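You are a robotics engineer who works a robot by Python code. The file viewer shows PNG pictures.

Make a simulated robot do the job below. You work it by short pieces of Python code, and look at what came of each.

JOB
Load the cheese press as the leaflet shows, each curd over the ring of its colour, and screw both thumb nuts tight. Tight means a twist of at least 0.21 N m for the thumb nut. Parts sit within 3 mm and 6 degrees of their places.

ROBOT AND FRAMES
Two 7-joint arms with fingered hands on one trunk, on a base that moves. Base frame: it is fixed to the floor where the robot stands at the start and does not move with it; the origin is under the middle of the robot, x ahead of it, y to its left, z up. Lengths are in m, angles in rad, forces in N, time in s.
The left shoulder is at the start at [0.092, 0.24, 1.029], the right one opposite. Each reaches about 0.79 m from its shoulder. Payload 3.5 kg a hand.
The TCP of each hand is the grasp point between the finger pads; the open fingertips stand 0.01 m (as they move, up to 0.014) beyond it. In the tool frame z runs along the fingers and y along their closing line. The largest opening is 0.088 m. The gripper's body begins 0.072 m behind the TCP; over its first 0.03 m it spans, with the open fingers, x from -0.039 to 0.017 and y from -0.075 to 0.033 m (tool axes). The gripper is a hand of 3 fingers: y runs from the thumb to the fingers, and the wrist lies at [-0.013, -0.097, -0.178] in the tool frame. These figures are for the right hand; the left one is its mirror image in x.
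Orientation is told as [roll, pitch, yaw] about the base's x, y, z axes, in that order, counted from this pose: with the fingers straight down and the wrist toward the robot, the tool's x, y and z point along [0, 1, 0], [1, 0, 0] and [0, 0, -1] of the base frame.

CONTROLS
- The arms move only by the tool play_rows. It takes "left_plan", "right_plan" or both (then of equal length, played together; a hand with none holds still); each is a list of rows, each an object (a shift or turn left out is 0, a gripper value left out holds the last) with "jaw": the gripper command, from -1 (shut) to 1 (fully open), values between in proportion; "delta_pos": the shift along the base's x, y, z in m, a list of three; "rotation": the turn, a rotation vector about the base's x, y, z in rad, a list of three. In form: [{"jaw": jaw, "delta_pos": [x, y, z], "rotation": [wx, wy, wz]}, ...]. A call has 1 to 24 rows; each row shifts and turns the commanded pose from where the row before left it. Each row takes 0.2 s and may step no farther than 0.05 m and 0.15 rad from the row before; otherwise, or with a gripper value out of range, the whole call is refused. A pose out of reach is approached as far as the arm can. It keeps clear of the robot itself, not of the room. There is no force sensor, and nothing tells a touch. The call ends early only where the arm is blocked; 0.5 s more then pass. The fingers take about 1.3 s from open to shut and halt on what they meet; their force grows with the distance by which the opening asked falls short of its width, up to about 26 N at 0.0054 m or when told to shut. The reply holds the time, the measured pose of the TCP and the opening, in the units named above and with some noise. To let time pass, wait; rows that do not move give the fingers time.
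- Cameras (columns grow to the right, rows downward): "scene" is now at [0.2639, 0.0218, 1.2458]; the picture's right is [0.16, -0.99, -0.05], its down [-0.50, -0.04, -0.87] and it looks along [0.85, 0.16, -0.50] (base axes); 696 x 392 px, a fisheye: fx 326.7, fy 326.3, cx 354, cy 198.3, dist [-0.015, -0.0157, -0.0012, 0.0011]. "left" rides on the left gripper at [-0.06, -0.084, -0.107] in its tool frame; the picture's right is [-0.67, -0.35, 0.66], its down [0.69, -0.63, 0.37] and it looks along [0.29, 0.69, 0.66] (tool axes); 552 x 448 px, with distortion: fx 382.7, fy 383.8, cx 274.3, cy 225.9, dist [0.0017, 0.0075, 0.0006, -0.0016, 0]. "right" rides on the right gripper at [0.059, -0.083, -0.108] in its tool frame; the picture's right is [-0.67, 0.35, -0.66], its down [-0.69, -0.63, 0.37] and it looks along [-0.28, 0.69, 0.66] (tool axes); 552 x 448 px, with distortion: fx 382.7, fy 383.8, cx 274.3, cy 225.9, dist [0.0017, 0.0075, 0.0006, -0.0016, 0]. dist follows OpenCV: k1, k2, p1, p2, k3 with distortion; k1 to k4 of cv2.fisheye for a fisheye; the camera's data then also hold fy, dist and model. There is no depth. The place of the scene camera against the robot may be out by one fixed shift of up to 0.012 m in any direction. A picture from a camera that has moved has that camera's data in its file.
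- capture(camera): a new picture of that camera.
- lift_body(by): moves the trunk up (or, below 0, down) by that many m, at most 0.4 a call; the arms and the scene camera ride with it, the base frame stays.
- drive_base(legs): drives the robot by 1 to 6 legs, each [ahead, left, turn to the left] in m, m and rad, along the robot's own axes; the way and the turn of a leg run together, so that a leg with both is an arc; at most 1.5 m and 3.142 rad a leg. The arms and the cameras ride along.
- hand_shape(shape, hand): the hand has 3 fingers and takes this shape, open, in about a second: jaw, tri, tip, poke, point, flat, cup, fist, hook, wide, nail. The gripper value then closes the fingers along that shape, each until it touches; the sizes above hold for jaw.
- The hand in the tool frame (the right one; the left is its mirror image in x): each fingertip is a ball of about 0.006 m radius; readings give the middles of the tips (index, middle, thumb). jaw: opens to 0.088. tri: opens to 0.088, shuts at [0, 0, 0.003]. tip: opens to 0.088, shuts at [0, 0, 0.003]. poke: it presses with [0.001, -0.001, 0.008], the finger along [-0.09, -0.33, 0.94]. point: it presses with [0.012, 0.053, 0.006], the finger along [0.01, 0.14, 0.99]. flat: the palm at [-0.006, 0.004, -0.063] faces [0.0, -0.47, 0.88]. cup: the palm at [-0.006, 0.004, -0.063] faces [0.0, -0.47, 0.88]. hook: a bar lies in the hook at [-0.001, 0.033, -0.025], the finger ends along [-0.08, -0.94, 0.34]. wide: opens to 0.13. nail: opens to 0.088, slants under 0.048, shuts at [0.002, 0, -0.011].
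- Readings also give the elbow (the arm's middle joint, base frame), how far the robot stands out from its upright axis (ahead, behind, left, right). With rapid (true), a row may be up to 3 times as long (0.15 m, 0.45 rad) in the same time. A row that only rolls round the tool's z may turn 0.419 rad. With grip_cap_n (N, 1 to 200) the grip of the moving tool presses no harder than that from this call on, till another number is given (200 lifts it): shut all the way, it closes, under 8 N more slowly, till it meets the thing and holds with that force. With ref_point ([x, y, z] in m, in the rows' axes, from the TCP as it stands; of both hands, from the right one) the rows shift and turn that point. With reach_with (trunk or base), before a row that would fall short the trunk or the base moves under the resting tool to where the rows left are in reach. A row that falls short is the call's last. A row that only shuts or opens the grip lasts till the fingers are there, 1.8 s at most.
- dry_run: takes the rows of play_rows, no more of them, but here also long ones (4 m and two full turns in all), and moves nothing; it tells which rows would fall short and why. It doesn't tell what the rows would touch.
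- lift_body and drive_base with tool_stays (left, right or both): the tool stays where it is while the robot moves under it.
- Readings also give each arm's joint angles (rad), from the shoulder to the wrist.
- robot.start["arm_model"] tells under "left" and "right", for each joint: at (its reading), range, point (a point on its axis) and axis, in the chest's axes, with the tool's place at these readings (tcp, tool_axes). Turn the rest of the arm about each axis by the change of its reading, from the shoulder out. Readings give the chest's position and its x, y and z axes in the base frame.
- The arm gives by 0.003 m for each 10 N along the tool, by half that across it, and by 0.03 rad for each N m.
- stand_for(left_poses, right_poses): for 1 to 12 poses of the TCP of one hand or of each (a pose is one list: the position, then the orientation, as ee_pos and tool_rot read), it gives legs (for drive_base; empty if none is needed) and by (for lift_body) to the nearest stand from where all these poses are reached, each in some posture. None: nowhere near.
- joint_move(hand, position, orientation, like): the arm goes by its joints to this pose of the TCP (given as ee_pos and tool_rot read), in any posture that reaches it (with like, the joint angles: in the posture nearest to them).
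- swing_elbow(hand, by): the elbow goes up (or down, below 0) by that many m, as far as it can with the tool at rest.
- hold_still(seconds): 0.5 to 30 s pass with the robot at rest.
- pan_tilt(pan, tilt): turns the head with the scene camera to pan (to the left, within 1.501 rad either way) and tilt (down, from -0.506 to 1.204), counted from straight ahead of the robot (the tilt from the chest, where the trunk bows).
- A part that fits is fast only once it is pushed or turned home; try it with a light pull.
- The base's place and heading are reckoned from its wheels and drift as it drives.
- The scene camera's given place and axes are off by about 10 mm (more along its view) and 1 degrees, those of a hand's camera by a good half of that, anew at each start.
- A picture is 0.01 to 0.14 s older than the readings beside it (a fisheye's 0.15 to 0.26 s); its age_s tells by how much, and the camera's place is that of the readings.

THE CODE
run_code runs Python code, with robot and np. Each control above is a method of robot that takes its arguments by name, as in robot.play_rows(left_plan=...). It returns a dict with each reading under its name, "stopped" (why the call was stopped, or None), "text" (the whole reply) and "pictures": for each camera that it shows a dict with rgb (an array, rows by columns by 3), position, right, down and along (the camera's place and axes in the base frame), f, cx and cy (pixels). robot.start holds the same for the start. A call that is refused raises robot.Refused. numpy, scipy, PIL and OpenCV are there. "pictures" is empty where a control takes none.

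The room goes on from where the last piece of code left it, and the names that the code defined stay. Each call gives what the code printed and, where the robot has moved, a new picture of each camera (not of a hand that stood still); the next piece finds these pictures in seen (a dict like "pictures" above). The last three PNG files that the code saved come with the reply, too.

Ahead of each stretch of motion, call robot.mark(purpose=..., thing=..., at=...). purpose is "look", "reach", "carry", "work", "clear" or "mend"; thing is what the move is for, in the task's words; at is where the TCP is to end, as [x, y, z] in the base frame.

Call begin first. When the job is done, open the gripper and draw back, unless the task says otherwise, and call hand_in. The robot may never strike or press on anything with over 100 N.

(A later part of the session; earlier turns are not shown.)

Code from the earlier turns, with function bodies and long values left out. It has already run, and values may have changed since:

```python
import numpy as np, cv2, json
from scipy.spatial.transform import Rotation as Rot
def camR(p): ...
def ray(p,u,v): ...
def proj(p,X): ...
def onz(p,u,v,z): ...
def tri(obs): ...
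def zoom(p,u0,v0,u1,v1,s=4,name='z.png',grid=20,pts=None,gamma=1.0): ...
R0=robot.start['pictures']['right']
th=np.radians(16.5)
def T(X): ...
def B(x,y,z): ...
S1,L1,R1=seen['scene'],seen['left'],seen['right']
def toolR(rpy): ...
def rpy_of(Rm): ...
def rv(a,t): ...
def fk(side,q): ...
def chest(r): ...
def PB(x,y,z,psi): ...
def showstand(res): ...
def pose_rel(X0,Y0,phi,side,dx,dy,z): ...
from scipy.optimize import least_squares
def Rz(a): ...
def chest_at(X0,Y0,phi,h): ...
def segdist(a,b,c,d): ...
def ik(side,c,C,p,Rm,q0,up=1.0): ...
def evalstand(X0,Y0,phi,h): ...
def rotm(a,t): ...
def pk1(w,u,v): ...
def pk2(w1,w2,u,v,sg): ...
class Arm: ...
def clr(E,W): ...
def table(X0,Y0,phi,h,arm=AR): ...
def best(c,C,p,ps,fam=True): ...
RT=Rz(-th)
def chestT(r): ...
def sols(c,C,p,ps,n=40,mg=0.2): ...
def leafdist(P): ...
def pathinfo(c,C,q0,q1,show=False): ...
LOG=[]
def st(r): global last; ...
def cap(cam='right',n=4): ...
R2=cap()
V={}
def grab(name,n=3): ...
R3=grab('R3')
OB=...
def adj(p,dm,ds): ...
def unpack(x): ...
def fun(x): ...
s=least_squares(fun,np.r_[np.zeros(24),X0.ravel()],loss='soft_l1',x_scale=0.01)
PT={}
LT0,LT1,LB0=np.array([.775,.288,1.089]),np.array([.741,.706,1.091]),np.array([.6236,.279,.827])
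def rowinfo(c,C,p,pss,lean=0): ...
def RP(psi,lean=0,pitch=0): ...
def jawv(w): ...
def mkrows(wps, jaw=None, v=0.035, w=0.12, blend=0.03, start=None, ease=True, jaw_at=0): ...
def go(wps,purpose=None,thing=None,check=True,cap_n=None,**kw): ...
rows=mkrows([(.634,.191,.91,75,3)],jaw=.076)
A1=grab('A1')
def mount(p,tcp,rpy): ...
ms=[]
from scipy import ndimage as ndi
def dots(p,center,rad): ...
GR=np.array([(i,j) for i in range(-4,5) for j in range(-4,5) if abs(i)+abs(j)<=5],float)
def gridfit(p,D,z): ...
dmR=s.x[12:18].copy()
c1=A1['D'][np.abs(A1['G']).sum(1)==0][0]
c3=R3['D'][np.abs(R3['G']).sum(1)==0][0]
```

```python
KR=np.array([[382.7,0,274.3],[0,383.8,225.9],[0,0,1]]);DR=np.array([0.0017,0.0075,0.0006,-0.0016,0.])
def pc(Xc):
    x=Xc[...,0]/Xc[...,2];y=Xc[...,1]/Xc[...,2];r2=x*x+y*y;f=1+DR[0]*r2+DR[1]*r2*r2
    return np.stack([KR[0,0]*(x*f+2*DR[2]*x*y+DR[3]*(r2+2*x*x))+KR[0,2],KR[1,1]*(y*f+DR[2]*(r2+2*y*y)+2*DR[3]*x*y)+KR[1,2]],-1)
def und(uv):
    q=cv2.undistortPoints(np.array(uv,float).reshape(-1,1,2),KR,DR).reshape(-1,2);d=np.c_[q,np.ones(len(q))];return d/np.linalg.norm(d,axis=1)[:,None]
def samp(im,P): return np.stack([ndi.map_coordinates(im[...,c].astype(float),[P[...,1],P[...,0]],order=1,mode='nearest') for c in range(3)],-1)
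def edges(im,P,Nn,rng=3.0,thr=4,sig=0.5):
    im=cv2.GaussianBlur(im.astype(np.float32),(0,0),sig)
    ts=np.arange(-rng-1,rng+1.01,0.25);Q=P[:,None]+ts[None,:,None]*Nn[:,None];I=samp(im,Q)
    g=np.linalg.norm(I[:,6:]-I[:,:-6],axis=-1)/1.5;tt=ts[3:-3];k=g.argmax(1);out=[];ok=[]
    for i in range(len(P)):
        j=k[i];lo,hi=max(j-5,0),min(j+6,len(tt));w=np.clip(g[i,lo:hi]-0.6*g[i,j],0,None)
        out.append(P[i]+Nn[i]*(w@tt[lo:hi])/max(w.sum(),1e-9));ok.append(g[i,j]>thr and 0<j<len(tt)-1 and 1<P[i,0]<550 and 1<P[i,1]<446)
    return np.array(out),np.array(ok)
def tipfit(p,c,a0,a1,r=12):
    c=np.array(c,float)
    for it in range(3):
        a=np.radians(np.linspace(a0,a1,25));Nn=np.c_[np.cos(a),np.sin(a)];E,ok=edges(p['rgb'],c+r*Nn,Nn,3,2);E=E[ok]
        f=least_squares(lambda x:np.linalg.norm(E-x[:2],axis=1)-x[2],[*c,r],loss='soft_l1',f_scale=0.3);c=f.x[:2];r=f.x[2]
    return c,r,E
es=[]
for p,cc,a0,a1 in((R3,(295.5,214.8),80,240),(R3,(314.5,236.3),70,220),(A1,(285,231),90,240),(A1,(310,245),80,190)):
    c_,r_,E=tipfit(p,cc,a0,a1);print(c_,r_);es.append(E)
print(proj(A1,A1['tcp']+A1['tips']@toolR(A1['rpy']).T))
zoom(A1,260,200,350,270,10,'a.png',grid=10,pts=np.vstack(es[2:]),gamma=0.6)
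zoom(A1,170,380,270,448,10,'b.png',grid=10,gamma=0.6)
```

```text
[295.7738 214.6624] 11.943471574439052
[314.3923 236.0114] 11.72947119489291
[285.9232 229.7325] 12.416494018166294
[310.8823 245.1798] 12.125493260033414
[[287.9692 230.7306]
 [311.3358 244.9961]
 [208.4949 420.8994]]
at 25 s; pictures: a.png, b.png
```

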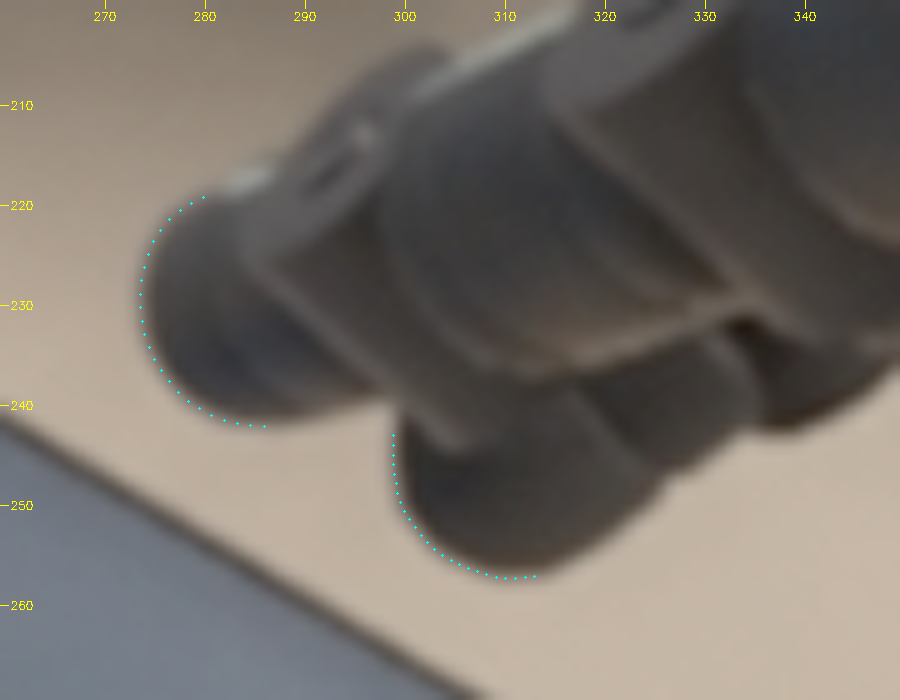

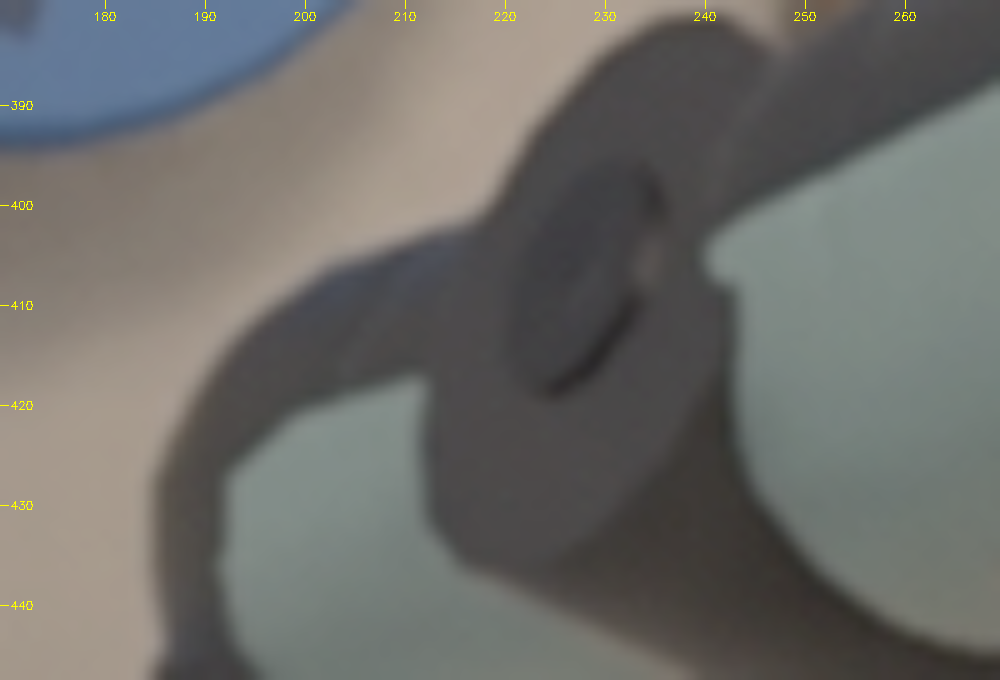

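```python
def Ex(w): return cv2.Rodrigues(np.asarray(w,float))[0]
def Lg(Rm): return Rot.from_matrix(Rm).as_rotvec()
M0t=np.mean([m[0] for m in ms[:5]],0);M0R=Rot.from_matrix([m[1] for m in ms[:5]]).mean().as_matrix()
for nm,p,tcp,rpy in [('R0',R0,robot.start['right_ee_pos'],robot.start['right_tool_rot']),('R1',R1,[0.4056,-0.0121,1.2381],[-0.002,-0.002,0]),('R2',R2,[0.5083,0.1827,1.03],[0,.001,1.685])]:
    p=dict(p);p['tcp']=np.array(tcp);p['rpy']=np.array(rpy,float);V[nm]=p
STAND={'R0':0,'R1':0,'R2':1}
TIPOBS=[(R3['tips'][0],(295.8,214.7),1),(R3['tips'][1],(314.4,236.0),1),(A1['tips'][0],(285.9,229.7),1),(A1['tips'][1],(310.9,245.2),1),(A1['tips'][2],(209,429),2.5)]
PO={n:{v:uv for v,uv in o.items() if v[0]=='R'} for n,o in OB.items()}
PO['shFL']['A1']=(97,184.5);PO['leafBR']['A1']=(188,195.5)
PO={n:o for n,o in PO.items() if len(o)>1 and n not in('mat1','mat2','mat3')}
GO={'mat1':{'A1':(A1['D'],A1['G']),'R3':(R3['D'],R3['G'])}};GI={'mat1':np.array([.634,.19,.842,np.radians(15.5)-th])}
def addgrid(name,v,cc,rad,z,p=None):
    p=V[v];D=dots(p,cc,rad);G,c0,pit,a=gridfit(p,D,z);print(name,v,len(D),G.mean(0),T([*c0,z]),round(pit,5),round(np.degrees(a),1))
    GO.setdefault(name,{})[v]=(D,G);GI.setdefault(name,np.r_[T([*c0,z]),a-th])
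addgrid('mat2','R2',(219.5,338),34,.838)
def given(p): return RT@camR(p),RT@p['position']
def fromtcp(p):
    Rt=RT@toolR(p['rpy']);return Rt@M0R,RT@p['tcp']+Rt@M0t
CAL=dict(dm=np.zeros(6),pit=.0055,pose={},X={},st=np.zeros(6))
def BA(views=None,sg=(.001,.002),stc=(.001,.002),verbose=True):
    vs=views or sorted({v for o in list(PO.values())+list(GO.values()) for v in o});pn=[n for n in PO if sum(v in vs for v in PO[n])>1];gn=[n for n in GO if any(v in vs for v in GO[n])]
    nv=len(vs);x0=np.r_[CAL['dm'],CAL['pit'],CAL['st'],np.zeros(6*nv),np.ravel([CAL['X'].get(n,PT.get(n)) for n in pn]),np.ravel([GI[n] for n in gn])]
    base={v:(given(V[v]),fromtcp(V[v])) for v in vs}
    def unp(x):
        dm=x[:6];dR=Ex(dm[3:]);ps={};pr=[]
        for i,v in enumerate(vs):
            (Rg,tg),(Rc,tc)=base[v];e=x[13+6*i:19+6*i];Rv=Rg@dR@Ex(e[3:]);tv=tg+Rg@dm[:3]+e[:3]
            pr+=[e[:3]/sg[0],e[3:]/sg[1],(tv-tc-Rc@dm[:3])/stc[0],cv2.Rodrigues((Rc@dR).T@Rv)[0].ravel()/stc[1]]
            if v in STAND:
                d=x[7+3*STAND[v]:10+3*STAND[v]];Z=Ex([0,0,d[2]]);c0=np.array([.228,.333,0]);tv=Z@(tv-c0)+c0+[d[0],d[1],0];Rv=Z@Rv
            ps[v]=(Rv,tv)
        k=13+6*nv;return dm,ps,pr,x[k:k+3*len(pn)].reshape(-1,3),x[k+3*len(pn):].reshape(-1,4)
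    def f(x):
        dm,ps,o,X,Gs=unp(x);o+=[dm[:3]/.005,dm[3:]/.008,x[7:13]/[.02,.02,.02,.005,.005,.006]]
        Mt=M0t+M0R@dm[:3];MR=M0R@Ex(dm[3:])
        for tip,uv,sd in TIPOBS: o.append((pc((tip-Mt)@MR)-uv)/(1.8*sd))
        for n,Xn in zip(pn,X):
            for v,uv in PO[n].items():
                if v in ps: o.append((pc((Xn-ps[v][1])@ps[v][0])-uv)/0.6)
        for n,g in zip(gn,Gs):
            cs,sn=np.cos(g[3]),np.sin(g[3])
            for v,(D,G) in GO[n].items():
                if v in ps:
                    Xn=g[:3]+x[6]*np.c_[G[:,0]*cs-G[:,1]*sn,G[:,0]*sn+G[:,1]*cs,0*G[:,0]];o.append(((pc((Xn-ps[v][1])@ps[v][0])-D)/0.2).ravel())
        return np.concatenate(o)
    s=least_squares(f,x0,loss='soft_l1',f_scale=2,x_scale=0.003,max_nfev=40);dm,ps,pr,X,Gs=unp(s.x)
    sd=np.sqrt(np.diag(np.linalg.pinv(s.jac.T@s.jac)))
    CAL.update(dm=dm.copy(),pit=s.x[6],st=s.x[7:13].copy());CAL['pose'].update(ps);CAL['X'].update(dict(zip(pn,X)));GI.update(dict(zip(gn,Gs)))
    print('dm',dm,'sd',sd[:6],'pitch %.5f'%s.x[6],'st',s.x[7:13],'rms',np.sqrt((s.fun**2).mean()))
    print('mount',M0t+M0R@dm[:3],'sd grid',sd[-4:])
    if verbose:
        for i,v in enumerate(vs): print(v,np.round(np.r_[pr[4*i]*sg[0],pr[4*i+1]*sg[1]]*1000,1),np.round(np.r_[pr[4*i+2]*stc[0],pr[4*i+3]*stc[1]]*1000,1))
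        for n,x in zip(pn,X): print(n,x)
    for n,g in zip(gn,Gs): print(n,g)
BA()
```

```text
mat2 R2 54 [-0.1111 -0.037 ] [0.6296 0.0959 0.838 ] 0.00553 15.5
dm [-0.002  -0.0016  0.0046 -0.0059  0.0132 -0.0034] sd [0.0006 0.001  0.0023 0.0047 0.0028 0.0045] pitch 0.00549 st [-0.     -0.     -0.      0.0019  0.0004  0.0005] rms 0.3506256158943123
mount [ 0.0609 -0.0801 -0.1051] sd grid [0.0019 0.0019 0.0025 0.0078]
A1 [-0.3 -0.5  0.6 -0.9 -0.   0.5] [-0.3  0.5 -0.3  1.8  0.6  0.1]
R0 [ 0.1  0.4  0.2  0.5  0.9 -0.5] [-0.3 -0.4 -0.2 -1.1 -0.9  0.9]
R1 [ 1.1 -0.3 -0.3  0.5  0.9  0. ] [-0.8  0.3  0.3  0.2 -0.7 -0.3]
R2 [ 0.  -0.  -0.2 -1.  -0.6  0.3] [ 0.   0.  -0.2  0.2  0.3 -0.7]
R3 [ 0.4 -0.7 -0.2  0.7 -0.7 -0.5] [ 0.1  0.6  0.3 -1.3  1.  -0.1]
shFL [0.5738 0.2491 0.8255]
shFR [ 0.5639 -0.2412  0.8303]
leafBR [0.6236 0.2803 0.8224]
plate [0.8145 0.2948 0.8224]
fol1 [0.7224 0.1891 0.8659]
fol3 [ 0.6042 -0.0936  0.8666]
nut2 [0.6788 0.0078 0.8439]
yel [ 0.6942 -0.1166  0.867 ]
green [ 0.6156 -0.2034  0.8692]
m3 [ 0.8709 -0.1435  0.8758]
slv2 [ 0.9691 -0.2213  0.8491]
mat1 [ 0.6358  0.1906  0.843  -0.0205]
mat2 [ 0.6316  0.0957  0.844  -0.02  ]
at 25 s; pictures: none, as the robot has not moved
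```

```python
def cam(v):
    if isinstance(v,str):
        if v in CAL['pose']: return CAL['pose'][v]
        v=V[v]
    dm=CAL['dm'];(Rg,tg),(Rc,tc)=given(v),fromtcp(v);Rm=Rg@Ex(0.5*Lg(Rg.T@Rc))
    return Rm@Ex(dm[3:]),(tg+tc)/2+Rm@dm[:3]
def pj(cm,X): return pc((np.array(X,float)-cm[1])@cm[0])
def bp(cm,uv,z):
    d=und(uv)@cm[0].T;X=cm[1]+d*((z-cm[1][2])/d[:,2])[:,None];return X if np.ndim(uv)>1 else X[0]
def tr2(*obs):
    A=np.zeros((3,3));b=np.zeros(3);rs=[]
    for v,uv in obs:
        Rm,o=cam(v);d=Rm@und(uv)[0];M=np.eye(3)-np.outer(d,d);A+=M;b+=M@o;rs.append((o,M))
    X=np.linalg.solve(A,b);return X,np.round([np.linalg.norm(M@(X-o)) for o,M in rs],4)
def circ(c,r,a): return np.array(c)+r*np.c_[np.cos(a),np.sin(a),0*a]
def circ_edges(v,c,r,arc=(0,360),rng=3,thr=4,n=60,cm=None):
    # arc in degrees counted from the direction away from the camera, counter-clockwise from above
    cm=cm or cam(v);a0=np.arctan2(c[1]-cm[1][1],c[0]-cm[1][0]);arcs=[arc] if np.ndim(arc)==1 else arc
    a=a0+np.radians(np.concatenate([np.arange(p,q,360/n) for p,q in arcs]))
    P=pj(cm,circ(c,r,a));Tn=pj(cm,circ(c,r,a+.01))-P;Nn=np.c_[Tn[:,1],-Tn[:,0]];Nn/=np.linalg.norm(Nn,axis=1)[:,None]
    E,ok=edges(V[v]['rgb'],P,Nn,rng,thr);return E[ok]
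def circfit(v,c,r,arc=(0,360),rng=3,fixr=False,thr=4,cm=None,it=3,n=90):
    cm=cm or cam(v);c=np.array(c,float)
    for k in range(it):
        E=circ_edges(v,c,r,arc,rng if k==0 else min(rng,2.5),thr,n,cm);X=bp(cm,E,c[2])[:,:2]
        f=least_squares(lambda x:np.linalg.norm(X-x[:2],axis=1)-(r if fixr else x[2]),[c[0],c[1],r],loss='cauchy',f_scale=0.0002,x_scale=.001);c[:2]=f.x[:2];r=r if fixr else f.x[2]
    good=abs(f.fun)<0.0005
    return c,r,E[good],(int(good.sum()),len(E),round(float(f.fun[good].std())*1000,2))
def zv(v,pts,name='a.png',pad=20,s=None,gamma=1.0,show=True):
    pts=np.array(pts,float).reshape(-1,2);u0,v0=np.maximum(pts.min(0)-pad,0).astype(int);u1,v1=np.minimum(pts.max(0)+pad,[552,448]).astype(int)
    s=s or int(max(2,min(12,1000/max(u1-u0,v1-v0))));zoom(V[v],u0,v0,u1,v1,s,name,grid=10 if s>4 else 20,pts=pts if show else None,gamma=gamma)
c_,r_,E,inf=circfit('A1',GI['mat1'][:3],.029,(-80,80),rng=5);print(c_,r_,inf)
for dz in(.002,.003,.004):
    print(dz,circfit('A1',GI['mat1'][:3]-[0,0,dz],.029,(100,260),rng=4)[::3],circfit('A1',GI['mat1'][:3]-[0,0,dz],.029,(100,260),rng=4)[1])
a=np.linspace(0,6.28,80)
zv('A1',np.vstack([pj(cam('A1'),circ(GI['mat1'][:3]-[0,0,dz],.029,a)) for dz in(0,.004)]))
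```

```text
[0.6352 0.1901 0.843 ] 0.0287244502134884 (40, 40, 0.07)
0.002 (array([0.6353, 0.1911, 0.841 ]), (33, 40, 0.21)) 0.028280405371330277
0.003 (array([0.6358, 0.1914, 0.84  ]), (33, 40, 0.21)) 0.02844220926767308
0.004 (array([0.6364, 0.1918, 0.839 ]), (34, 40, 0.23)) 0.028607457452837454
at 25 s; pictures: a.png
```

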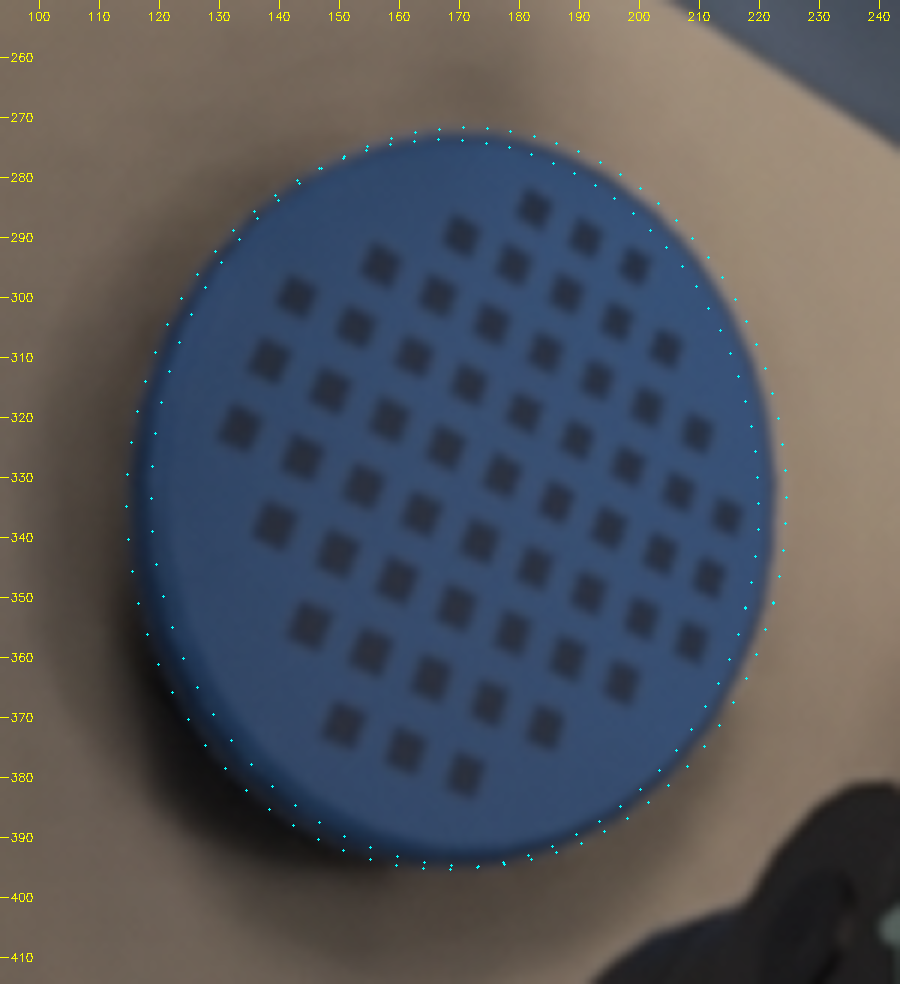

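```python
def tcp_for(c,psi,off=(0,0,0),lean=0,pitch=0):
    return tuple(np.array(c)-RT@RP(psi,lean,pitch)@np.array(off))+(psi,lean,pitch)
def tipsT(r=None):
    r=r or last;return T(r['right_ee_pos'])+np.array(r['right_fingertips'])@(RT@toolR(r['right_tool_rot'])).T
go([tcp_for((.6358,.1906,.8425),75,(-.001,-.001,.005))],'reach','drainage mat',jaw=.068,v=.02)
print(last['right_fingertips']);print(tipsT());A2=grab('A2')
addgrid('mat1','A2',pj(cam('A2'),GI['mat1'][:3]),90,.843)
zv('A2',pj(cam('A2'),tipsT()),pad=70)
```

```text
t 26.6 stop None TCP [0.6335 0.1933 0.8493] rp [0.    0.001] psi 75.1 gap 0.0737 q [-0.056, 1.484, -1.916, 1.913, 1.442, 1.299, -0.862] E [0.74  0.175 1.279] clr 0.189
[[0.0058, 0.039, 0.0052], [-0.0083, 0.0396, 0.0032], [0.0003, -0.0412, 0.0022]]
[[0.6379 0.2325 0.8441]
 [0.6517 0.2295 0.8461]
 [0.6226 0.1536 0.8471]]
mat1 A2 59 [0.0508 0.3898] [0.6372 0.1912 0.843 ] 0.00553 15.8
at 27 s; pictures: scene, right, a.png
```

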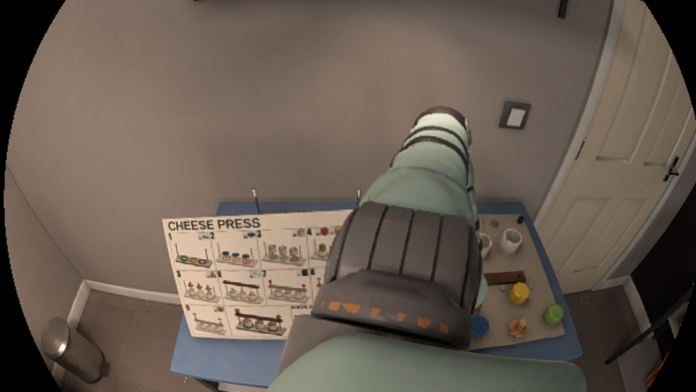

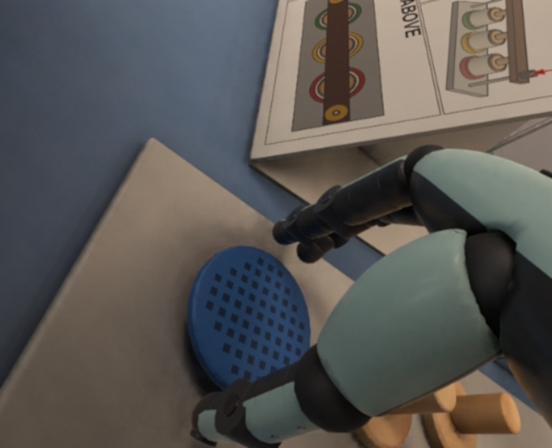

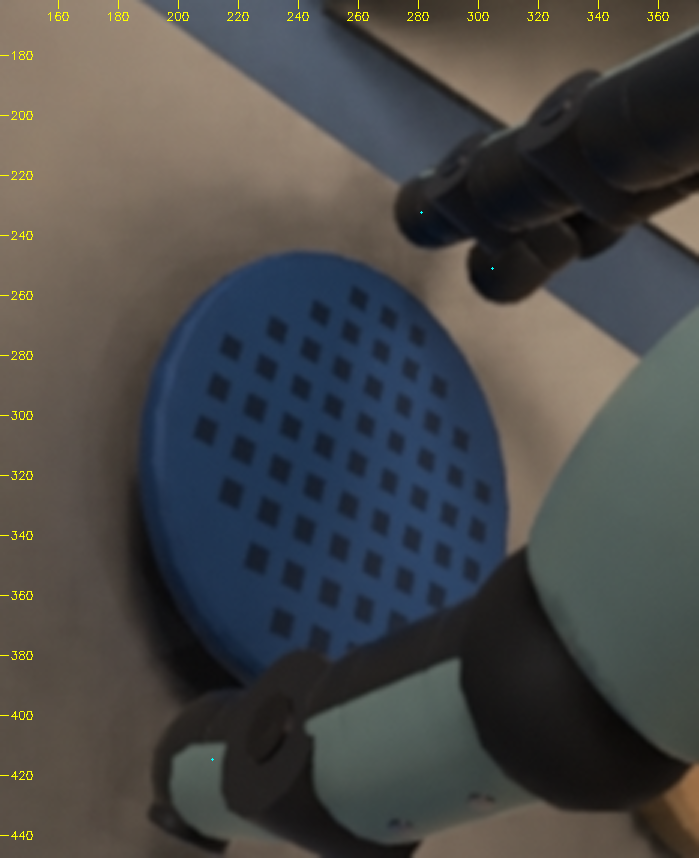

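```python
def gridpts(g,G=GR):
    cs,sn=np.cos(g[3]),np.sin(g[3]);return g[:3]+CAL['pit']*np.c_[G[:,0]*cs-G[:,1]*sn,G[:,0]*sn+G[:,1]*cs,0*G[:,0]]
def matchgrid(v,g,tol=0.6):
    cm=cam(v);Pp=pj(cm,gridpts(g));cc=pj(cm,g[:3]);D=dots(V[v],cc,np.linalg.norm(Pp-cc,axis=1).max()*1.15)
    X=bp(cm,D,g[2])[:,:2];Gf=(X-g[:2])@Rz(g[3])[:2,:2]/CAL['pit']
    sh=np.angle(np.exp(2j*np.pi*Gf).mean(0))/2/np.pi;G=np.round(Gf-sh);k=(np.abs(G).sum(1)<=5)&(np.abs(G).max(1)<=4)&(np.abs(Gf-sh-G).max(1)<.25);D,G=D[k],G[k]
    for it in range(3):
        q=und(D);q=q[:,:2]/q[:,2:];H,_=cv2.findHomography(G,q,0);e=np.linalg.norm(cv2.perspectiveTransform(G[None],H)[0]-q,axis=1)*383;k=e<max(tol,np.median(e)*2.5);D,G=D[k],G[k]
    print(v,'grid',len(D),'shift',sh*5.5,'e',e[k].mean().round(2));return D,G
GO['mat1']['A2']=matchgrid('A2',GI['mat1'])
def addtips(v,guess=None):
    p=V[v];Mt=M0t+M0R@CAL['dm'][:3];MR=M0R@Ex(CAL['dm'][3:]);q=pc((p['tips']-Mt)@MR)
    for i,(a0,a1) in enumerate(((90,240),(80,190))):
        c_,r_,E=tipfit(p,q[i] if guess is None else guess[i],a0,a1,12.3);print(i,q[i],c_,round(r_,2));TIPOBS.append((p['tips'][i],tuple(c_),1))
addtips('A2',[(284,232),(308.5,251)])
TIPOBS.append((A2['tips'][2],(213,415),2.5))
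PO['shFL']['A2']=(151.5,138.5);PO['leafBR']['A2']=(250.5,160.5)
BA();print(tipsT())
zoom(A2,130,120,280,180,8,'a.png',grid=10);zoom(A2,180,370,270,448,10,'b.png',grid=10,gamma=.6)
```

```text
A2 grid 55 shift [0.1569 1.1539] e 0.16
0 [283.0905 230.9032] [284.3958 231.8614] 12.44
1 [306.794 249.632] [308.9333 250.2128] 12.66
dm [-0.0021 -0.0019  0.0055 -0.0074  0.0132 -0.0032] sd [0.0005 0.0008 0.0017 0.0042 0.0024 0.0041] pitch 0.00549 st [-0.     -0.      0.      0.0027  0.0018  0.0003] rms 0.4591443602261465
mount [ 0.061  -0.0793 -0.1045] sd grid [0.0017 0.0015 0.002  0.0074]
A1 [-0.3 -0.2  0.6 -0.6  0.4  0.8] [-0.3  0.7 -0.3  2.1  1.   0.3]
A2 [-0.6 -1.6 -0.4 -1.  -1.2 -0.2] [ 0.7  0.4  0.1 -0.8  0.3 -0.8]
R0 [ 0.1  0.4  0.2  0.4  0.9 -0.5] [-0.4 -0.4 -0.2 -1.1 -0.9  0.9]
R1 [ 1.2 -0.3 -0.3  0.6  0.9  0.1] [-0.8  0.3  0.3  0.2 -0.7 -0.3]
R2 [ 0.  -0.  -0.2 -0.9 -0.5  0.4] [ 0.1  0.1 -0.1  0.3  0.4 -0.6]
R3 [ 0.4 -0.5 -0.1  1.2 -0.7 -0.4] [ 0.1  0.8  0.4 -0.8  1.   0. ]
shFL [0.5741 0.2485 0.8277]
shFR [ 0.5639 -0.2416  0.8297]
leafBR [0.6236 0.2796 0.824 ]
plate [0.8135 0.294  0.8238]
fol1 [0.7219 0.1891 0.867 ]
fol3 [ 0.6044 -0.094   0.866 ]
nut2 [0.6791 0.0072 0.8431]
yel [ 0.6944 -0.1172  0.8662]
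green [ 0.6158 -0.2038  0.8685]
m3 [ 0.8712 -0.1443  0.8747]
slv2 [ 0.9693 -0.2222  0.8479]
mat1 [ 0.636   0.1914  0.8426 -0.0213]
mat2 [ 0.6326  0.0973  0.8436 -0.0211]
[[0.6379 0.2325 0.8441]
 [0.6517 0.2295 0.8461]
 [0.6226 0.1536 0.8471]]
at 27 s; pictures: a.png, b.png
```

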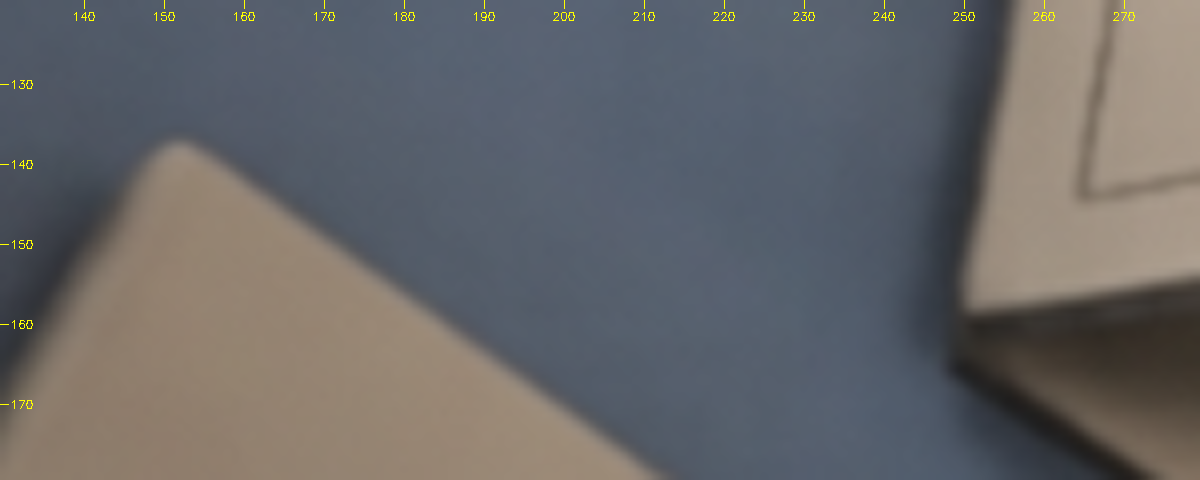

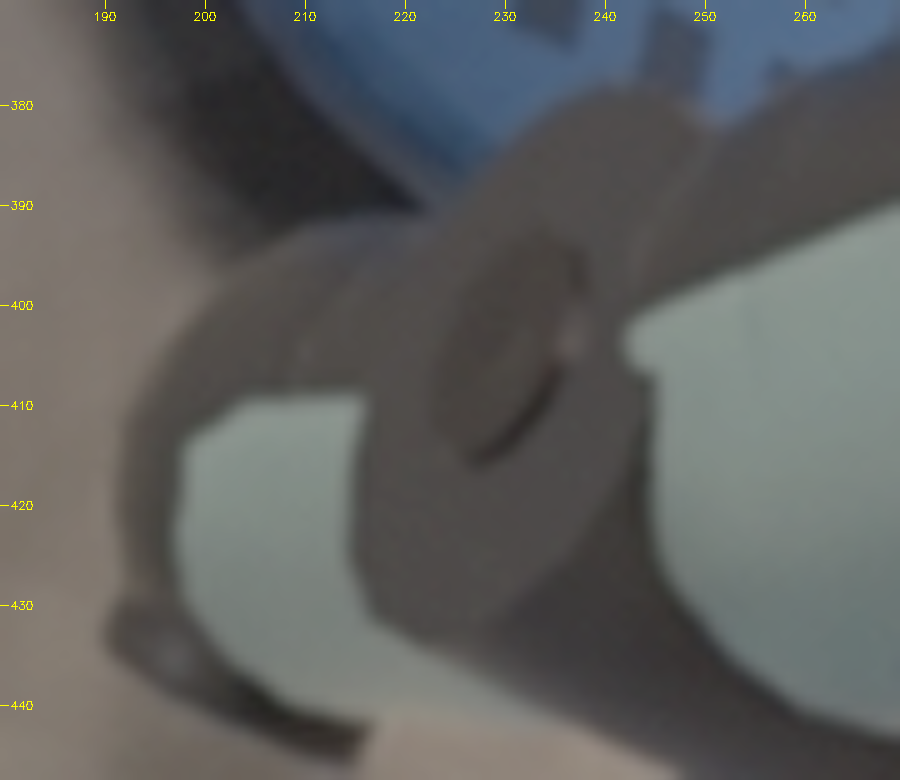

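```python
def grip(w,n=None,rows=1,purpose=None,thing=None):
    if purpose: robot.mark(purpose=purpose,thing=thing,at=list(last['right_ee_pos']))
    ex={} if n is None else {'grip_cap_n':n}
    r=st(robot.play_rows(right_plan=[{'jaw':jawv(w)}]*rows,**ex));print(r['right_fingertips']);return r
go([tcp_for((.636,.1914,.8412),75,(-.001,-.001,.0035))],'reach','drainage mat',v=.01)
grip(0,8);print(tipsT());A3=grab('A3')
zv('A3',pj(cam('A3'),tipsT()),pad=70)
```

```text
t 27.3 stop None TCP [0.635  0.1942 0.8451] rp [-0.002  0.004] psi 75.1 gap 0.0664 q [-0.056, 1.473, -1.916, 1.892, 1.443, 1.293, -0.848] E [0.74  0.175 1.277] clr 0.187
t 30.2 stop None TCP [0.6348 0.1903 0.8478] rp [-0.002  0.006] psi 75.1 gap 0.0179 q [-0.056, 1.48, -1.918, 1.901, 1.447, 1.29, -0.852] E [0.741 0.174 1.28 ] clr 0.190
[[0.0054, 0.0133, 0.0046], [-0.0088, 0.0142, 0.0034], [-0.0008, -0.025, 0.0049]]
[[0.633  0.2046 0.8431]
 [0.647  0.2018 0.8443]
 [0.6291 0.166  0.8431]]
at 30 s; pictures: scene, right, a.png
```

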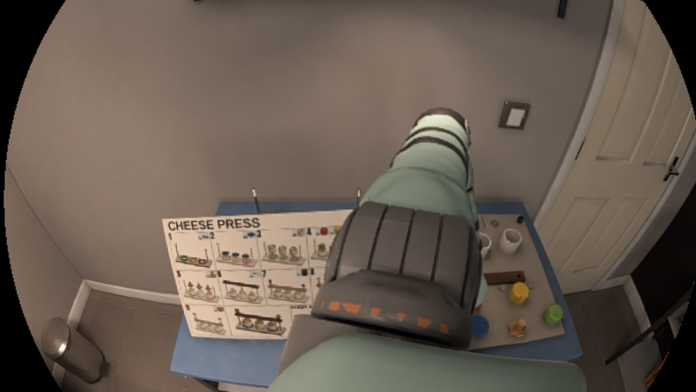

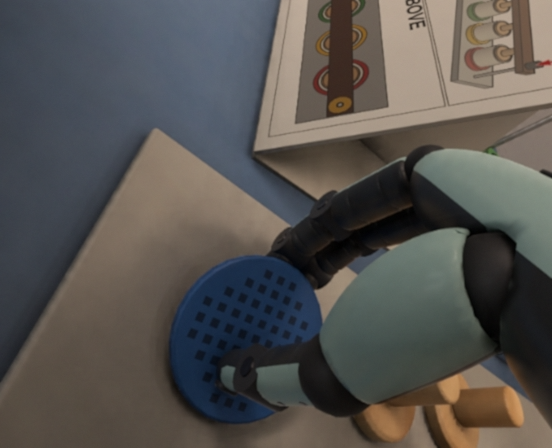

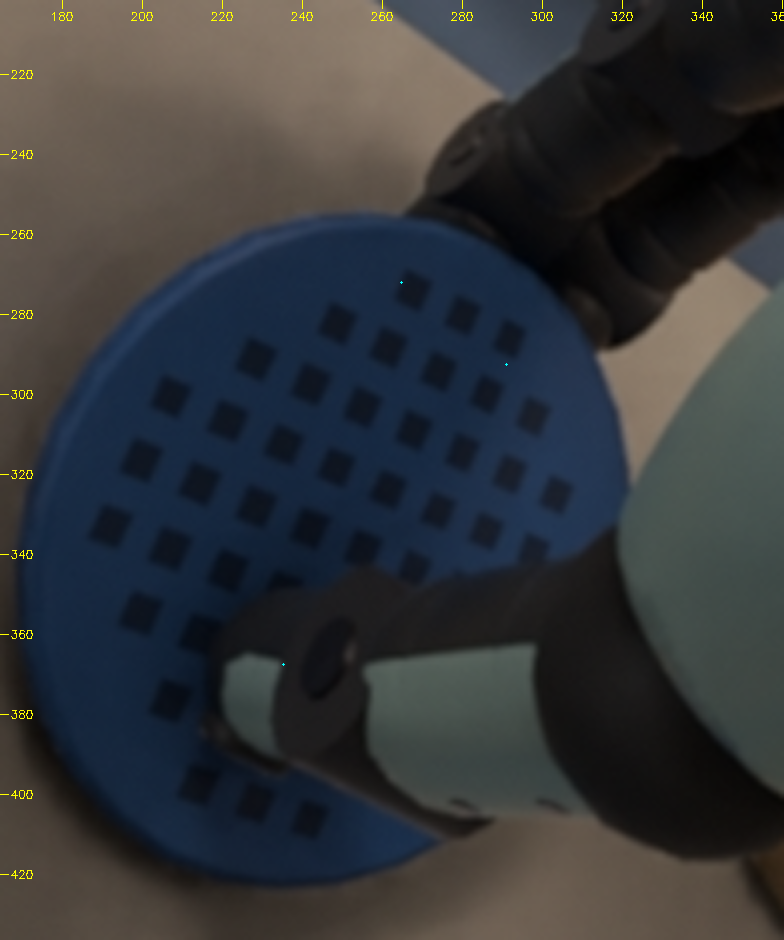

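```python
def pnpgrid(v,cc,rad,seed=None):
    D=dots(V[v],cc,rad);q=und(D);q=q[:,:2]/q[:,2:];return D,q
D,q=pnpgrid('A3',(245,335),85);print(len(D))
# seeds picked in the picture
seedpx=np.array([[267.5,274],[280,280.5],[291.5,286],[249,282],[228.5,291],[207,300.5],[199.5,316],[191.5,333],[242,333]]);seedG=np.array([[-1,4],[0,4],[1,4],[-2,3],[-3,2],[-4,1],[-4,0],[-4,-1],[-1,0]],float)
sq=und(seedpx);H,_=cv2.findHomography(seedG,sq[:,:2]/sq[:,2:],0)
Gf=cv2.perspectiveTransform(q[None],np.linalg.inv(H))[0];G=np.round(Gf);k=np.abs(Gf-G).max(1)<.2;print(k.sum(),np.abs(Gf-G).max(1)[k].mean())
def pnp(v,D,G):
    ok,rv_,tv_,err=cv2.solvePnPGeneric(np.c_[G*CAL['pit'],0*G[:,0]],D.reshape(-1,1,2),KR,DR,flags=cv2.SOLVEPNP_IPPE)
    rv_,tv_=cv2.solvePnPRefineLM(np.c_[G*CAL['pit'],0*G[:,0]],D.reshape(-1,1,2),KR,DR,rv_[0],tv_[0])
    cm=cam(v);n=cm[0]@Ex(rv_.ravel())[:,2];n*=np.sign(n@(-cm[0]@tv_.ravel()))
    return cm[1]+cm[0]@tv_.ravel(),n,np.ravel(err)
cpos,n,err=pnp('A3',D[k],G[k]);print(cpos,n,np.degrees(np.arccos(n[2])),err)
print('tips to plane',(tipsT()-cpos)@n,'lowest',cpos[2]-.0285*np.hypot(n[0],n[1])-.003*n[2])
print(pnp('A2',*GO['mat1']['A2']))
```

```text
39
39 0.039681873705964286
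[0.6326 0.1767 0.8461] [-0.0824 -0.45    0.8892] 27.22365229971069 [0.3993 1.9875]
tips to plane [-0.0152 -0.014   0.0024] lowest 0.8303750135446092
(array([0.636 , 0.1914, 0.8425]), array([-0.0005, -0.0012,  1.    ]), array([0.1399, 2.6768]))
at 30 s; pictures: none, as the robot has not moved
```

```python
robot.mark(purpose="mend",thing="drainage mat",at=[float(x) for x in B(.6355,.194,.849)])
st(robot.play_rows(right_plan=[{'delta_pos':[0,0,0.003],'jaw':jawv(.03)},{'delta_pos':[0,0,0.001],'jaw':jawv(.04)},{'jaw':jawv(.055)},{'jaw':jawv(.07)},{'jaw':jawv(.084)},{'jaw':jawv(.084)}]))
print(last['right_fingertips']);A4=grab('A4')
zv('A4',pj(cam('A4'),tipsT()),pad=70)
```

```text
t 32.7 stop None TCP [0.6365 0.1925 0.8495] rp [0.    0.001] psi 75.0 gap 0.0807 q [-0.058, 1.482, -1.915, 1.906, 1.442, 1.297, -0.855] E [0.739 0.177 1.277] clr 0.188
[[0.0047, 0.0487, 0.0028], [-0.0092, 0.0479, 0.0028], [-0.0008, -0.0481, 0.0016]]
at 33 s; pictures: scene, right, a.png
```

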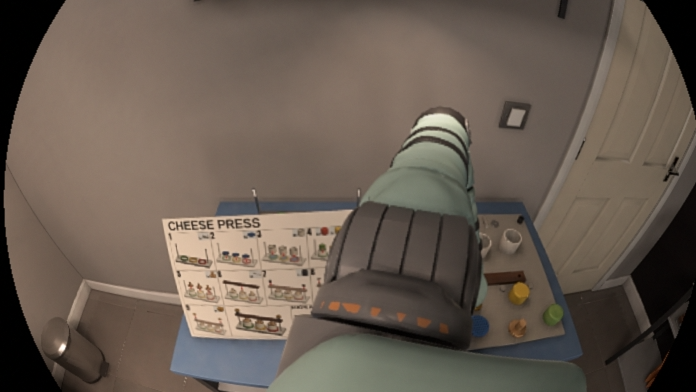

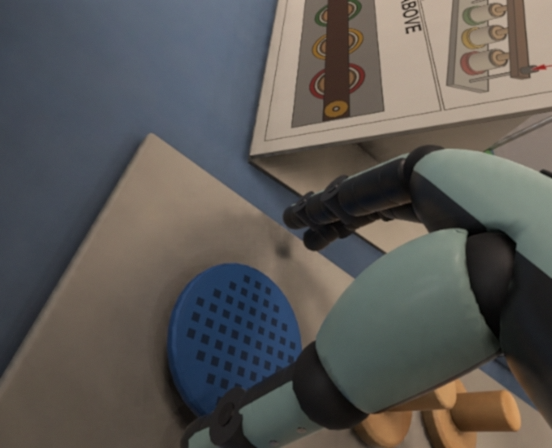

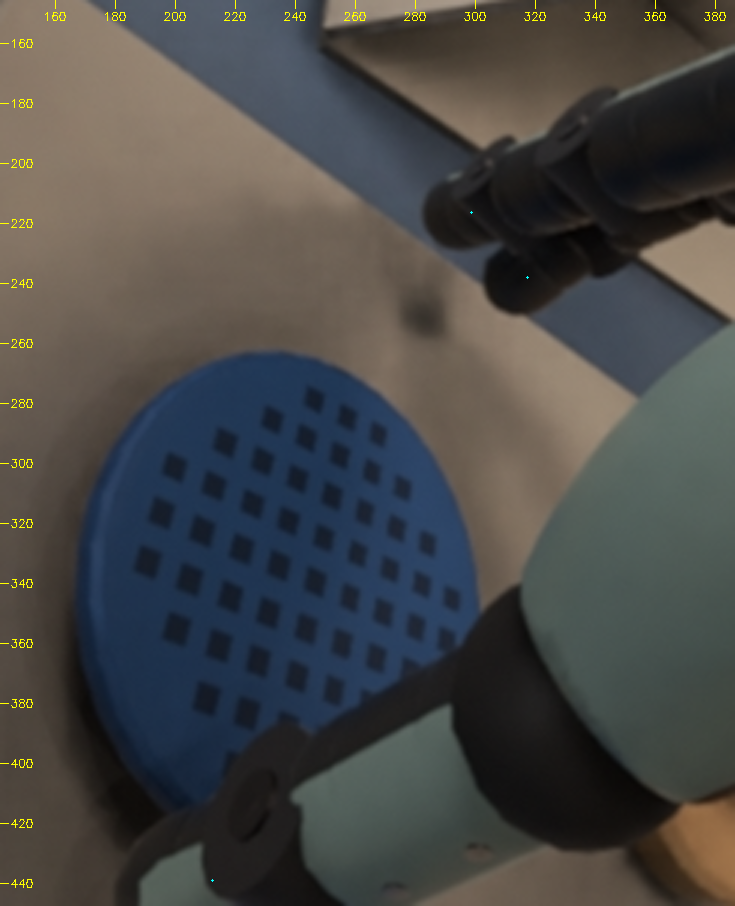

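```python
def seedgrid(v,cc,rad,seedpx,seedG):
    D,q=pnpgrid(v,cc,rad);sq=und(np.array(seedpx,float));H,_=cv2.findHomography(np.array(seedG,float),sq[:,:2]/sq[:,2:],0)
    for it in range(3):
        Gf=cv2.perspectiveTransform(q[None],np.linalg.inv(H))[0];G=np.round(Gf);k=(np.abs(Gf-G).max(1)<(.25,.1,.06)[it])&(np.abs(G).sum(1)<=5);H,_=cv2.findHomography(G[k],q[k],0)
    print(k.sum(),np.abs(Gf-G).max(1)[k].mean());return D[k],G[k]
D,G=seedgrid('A4',(238,335),85,[[246.5,278.5],[257.5,284.5],[267.5,290.5],[232.5,285.5],[217,293],[200,301.5],[195.5,316.5],[191,333],[210.5,378]],[[-1,4],[0,4],[1,4],[-2,3],[-3,2],[-4,1],[-4,0],[-4,-1],[-2,-3]])
cpos,n,err=pnp('A4',D,G);print(cpos,n,np.degrees(np.arccos(n[2])),err,tipsT())
```

```text
47 0.009413178050511933
[0.6334 0.1791 0.842 ] [ 0.0019 -0.0017  1.    ] 0.14371435069189512 [0.1457 2.782 ] [[0.6445 0.2407 0.8467]
 [0.6578 0.2363 0.8467]
 [0.6248 0.1458 0.8479]]
at 33 s; pictures: none, as the robot has not moved
```

```python
for l in LOG[2:]: print(l['time_s'],l['left_ee_pos'],l['left_tool_rot'],l['chest position'],l['robot x, y, heading'],l['left_fingertips'][0])
for v in('R3','A1','A2','A3','A4'):
    t,M=mount(V[v],V[v]['tcp'],V[v]['rpy']);print(v,t,Lg(M@M0R.T))
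for l in LOG[2:]:
    p,Rm,pts,_=fk('right',l['right_joint angles']);c,C=chest(l);print(T(l['right_ee_pos']),T(c+C@p)-T(l['right_ee_pos']),rpy_of(C@Rm)-l['right_tool_rot'])
```

```text
22.9 [-0.2471, 0.8012, 1.2714] [0.002, -0.002, 1.575] [0.1254, 0.3565, 1.3296] [0.1242, 0.3845, 1.576] [-0.0051, 0.0488, 0.0013]
25.1 [-0.2499, 0.7997, 1.2716] [0.001, -0.004, 1.575] [0.1231, 0.3543, 1.3293] [0.124, 0.3844, 1.576] [-0.0051, 0.0488, 0.0013]
26.6 [-0.2499, 0.7997, 1.2717] [0.001, -0.004, 1.575] [0.1231, 0.3542, 1.3293] [0.124, 0.3844, 1.576] [-0.0051, 0.0488, 0.0013]
27.3 [-0.2497, 0.8, 1.27] [-0.002, -0.001, 1.572] [0.1207, 0.3549, 1.3307] [0.124, 0.3844, 1.576] [-0.0051, 0.0488, 0.0013]
30.2 [-0.2497, 0.7986, 1.2727] [-0.001, -0.003, 1.572] [0.1231, 0.3544, 1.3306] [0.124, 0.3843, 1.576] [-0.0051, 0.0488, 0.0013]
32.7 [-0.2485, 0.8005, 1.2721] [-0.001, -0.003, 1.572] [0.1222, 0.3542, 1.3294] [0.124, 0.3844, 1.576] [-0.0051, 0.0488, 0.0013]
R3 [ 0.0604 -0.0824 -0.1094] [ 0.     -0.0015  0.0022]
A1 [ 0.0601 -0.0827 -0.108 ] [-0.0021  0.0002 -0.0018]
A2 [ 0.059  -0.0813 -0.1094] [-0.0009 -0.0013  0.    ]
A3 [ 0.0594 -0.0832 -0.1073] [ 0.0015 -0.0016 -0.0006]
A4 [ 0.0606 -0.0839 -0.1056] [ 0.0018 -0.0021 -0.0018]
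[0.6952 0.1176 1.0282] [ 0.0003 -0.0031  0.0006] [ 0.0013 -0.0035 -0.    ]
[0.634  0.188  0.9105] [-0.001  -0.0017 -0.0005] [ 0.002  -0.0066  0.003 ]
[0.6335 0.1933 0.8493] [ 0.0009 -0.0025 -0.0001] [-0.0009 -0.0043  0.0006]
[0.635  0.1942 0.8451] [-0.0005 -0.0043  0.0016] [ 0.0008 -0.0034  0.0009]
[0.6348 0.1903 0.8478] [ 0.0016 -0.0022  0.0005] [-0.0004 -0.0011  0.0001]
[0.6365 0.1925 0.8495] [-0.0018 -0.0028 -0.0013] [-0.0007 -0.0022 -0.0005]
at 33 s; pictures: none, as the robot has not moved
```

```python
def cam_g(v):
    p=V[v] if isinstance(v,str) else v;Rg,tg=given(p);return Rg@Ex(CAL['dm'][3:]),tg+Rg@CAL['dm'][:3]
def cam_t(v):
    p=V[v] if isinstance(v,str) else v;Rg,tg=fromtcp(p);return Rg@Ex(CAL['dm'][3:]),tg+Rg@CAL['dm'][:3]
def track(va,vb,uv,guess=None,w=10):
    a=cv2.cvtColor(V[va]['rgb'],cv2.COLOR_RGB2GRAY);b=cv2.cvtColor(V[vb]['rgb'],cv2.COLOR_RGB2GRAY)
    b=np.clip(b*(a[:200,:400].mean()/b[:200,:400].mean()),0,255).astype(np.uint8)
    p0=np.array(uv,np.float32).reshape(-1,1,2);p1=p0.copy() if guess is None else np.array(guess,np.float32).reshape(-1,1,2)
    p1,s_,e=cv2.calcOpticalFlowPyrLK(a,b,p0,p1,winSize=(2*w+1,2*w+1),maxLevel=1,flags=cv2.OPTFLOW_USE_INITIAL_FLOW);return p1[:,0]
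nl=np.cross(LT0-LB0,LT1-LT0);nl/=np.linalg.norm(nl)
def onleaf(cm,uv):
    d=und(uv)@cm[0].T;return cm[1]+d*(((LB0-cm[1])@nl)/(d@nl))[:,None]
uvs=np.array([[336,112],[292,131],[385,116],[264.5,144]])
for f in(cam_g,cam_t):
    X=np.vstack([bp(f('A2'),[[151.5,138.5]],.829),onleaf(f('A2'),uvs)])
    for v in('A3','A4'):
        g=pj(f(v),X);print(f.__name__,v,np.round(track('A2',v,np.vstack([[151.5,138.5],uvs]),g)-g,1).tolist())
```

```text
cam_g A3 [[-4.6, 4.1], [-3.2, 2.9], [-3.1, 3.0], [-3.3, 3.0], [-3.2, 3.0]]
cam_g A4 [[-6.9, 6.3], [-5.8, 4.7], [-5.6, 4.6], [-6.2, 4.9], [-5.6, 4.6]]
cam_t A3 [[1.6, -0.6], [2.0, -0.9], [1.9, -0.8], [2.2, -0.9], [1.8, -0.8]]
cam_t A4 [[4.9, 0.9], [3.9, 0.6], [3.9, 0.5], [4.2, 0.7], [3.8, 0.5]]
at 33 s; pictures: none, as the robot has not moved
```

```python
CMD=dict(p=B(.6361,.1929,.8485),R=toolR([-0.0005,0.002,np.radians(75.05)+th]));RES=[]
def play(rows,**ex):
    for i in range(0,len(rows),24):
        r=robot.play_rows(right_plan=rows[i:i+24],**ex)
        for d in rows[i:i+24]:
            CMD['p']=CMD['p']+np.array(d.get('delta_pos',[0,0,0]));CMD['R']=Ex(d.get('rotation',[0,0,0]))@CMD['R']
        st(r);e=np.r_[T(np.array(r['right_ee_pos'])-CMD['p']),RT@Lg(toolR(r['right_tool_rot'])@CMD['R'].T)];RES.append(e);print('   cmd',T(CMD['p']),'err mm/mrad',np.round(e*1000,1))
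        if r['stopped'] or 'short' in r['text']: print(r['text']);raise RuntimeError('stopped')
    return r
def go(wps,purpose=None,thing=None,check=True,cap_n=None,**kw):
    rows=mkrows(wps,start=(CMD['p'],CMD['R']),**kw)
    if check:
        t=robot.dry_run(right_plan=rows[:24])['text']
        if not t.startswith('every row'): print('DRY:',t);raise RuntimeError('short')
    if purpose: robot.mark(purpose=purpose,thing=thing,at=[float(x) for x in B(*wps[-1][:3])])
    return play(rows,**({} if cap_n is None else {'grip_cap_n':cap_n}))
def grip(w,n=None,rows=1,purpose=None,thing=None):
    if purpose: robot.mark(purpose=purpose,thing=thing,at=[float(x) for x in CMD['p']])
    r=play([{'jaw':jawv(w)}]*rows,**({} if n is None else {'grip_cap_n':n}));print(r['right_fingertips']);return r
def grab(name,n=3):
    p=cap('right',n);p['tcp']=np.array(last['right_ee_pos']);p['rpy']=np.array(last['right_tool_rot']);p['tips']=np.array(last['right_fingertips']);p['gap']=last['right_finger_gap']
    p['cmd']=(CMD['p'].copy(),CMD['R'].copy());p['q']=last['right_joint angles'];V[name]=p;return p
def now(dx=0,dy=0,dz=0,psi=None):
    p=T(CMD['p'])+[dx,dy,dz];o=rpy_of(CMD['R']);return (*p,np.degrees(o[2]-th) if psi is None else psi,-np.degrees(o[0]),np.degrees(o[1]))
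g=tcp_for((.6334,.1791,.8378),75,(-.001,-.001,.0032));print(g)
go([(g[0],g[1],.848,75),g],'mend','drainage mat',v=.008,blend=.004)
grip(.068);A5=grab('A5');print(tipsT())
zv('A5',pj(cam('A5'),tipsT()),pad=70)
```

```text
(np.float64(0.6326928932188134), np.float64(0.1803247448713916), np.float64(0.841), 75, 0, 0)
t 33.8 stop None TCP [0.6311 0.18   0.8403] rp [ 0.    -0.001] psi 75.0 gap 0.0807 q [-0.056, 1.436, -1.957, 1.855, 1.417, 1.347, -0.853] E [0.738 0.173 1.264] clr 0.189
   cmd [0.6327 0.1803 0.841 ] err mm/mrad [-1.6 -0.4 -0.7  1.  -0.3  0. ]
t 34.9 stop None TCP [0.6312 0.1798 0.8406] rp [0.    0.001] psi 75.0 gap 0.0686 q [-0.056, 1.438, -1.957, 1.857, 1.419, 1.346, -0.853] E [0.737 0.174 1.27 ] clr 0.190
   cmd [0.6327 0.1803 0.841 ] err mm/mrad [-1.5 -0.5 -0.4 -1.   0.3  0. ]
[[0.0052, 0.0397, 0.004], [-0.0092, 0.0399, 0.0024], [0.0013, -0.0413, 0.0024]]
[[0.6364 0.2195 0.8366]
 [0.6504 0.216  0.8382]
 [0.6192 0.1403 0.8382]]
at 35 s; pictures: scene, right, a.png
```

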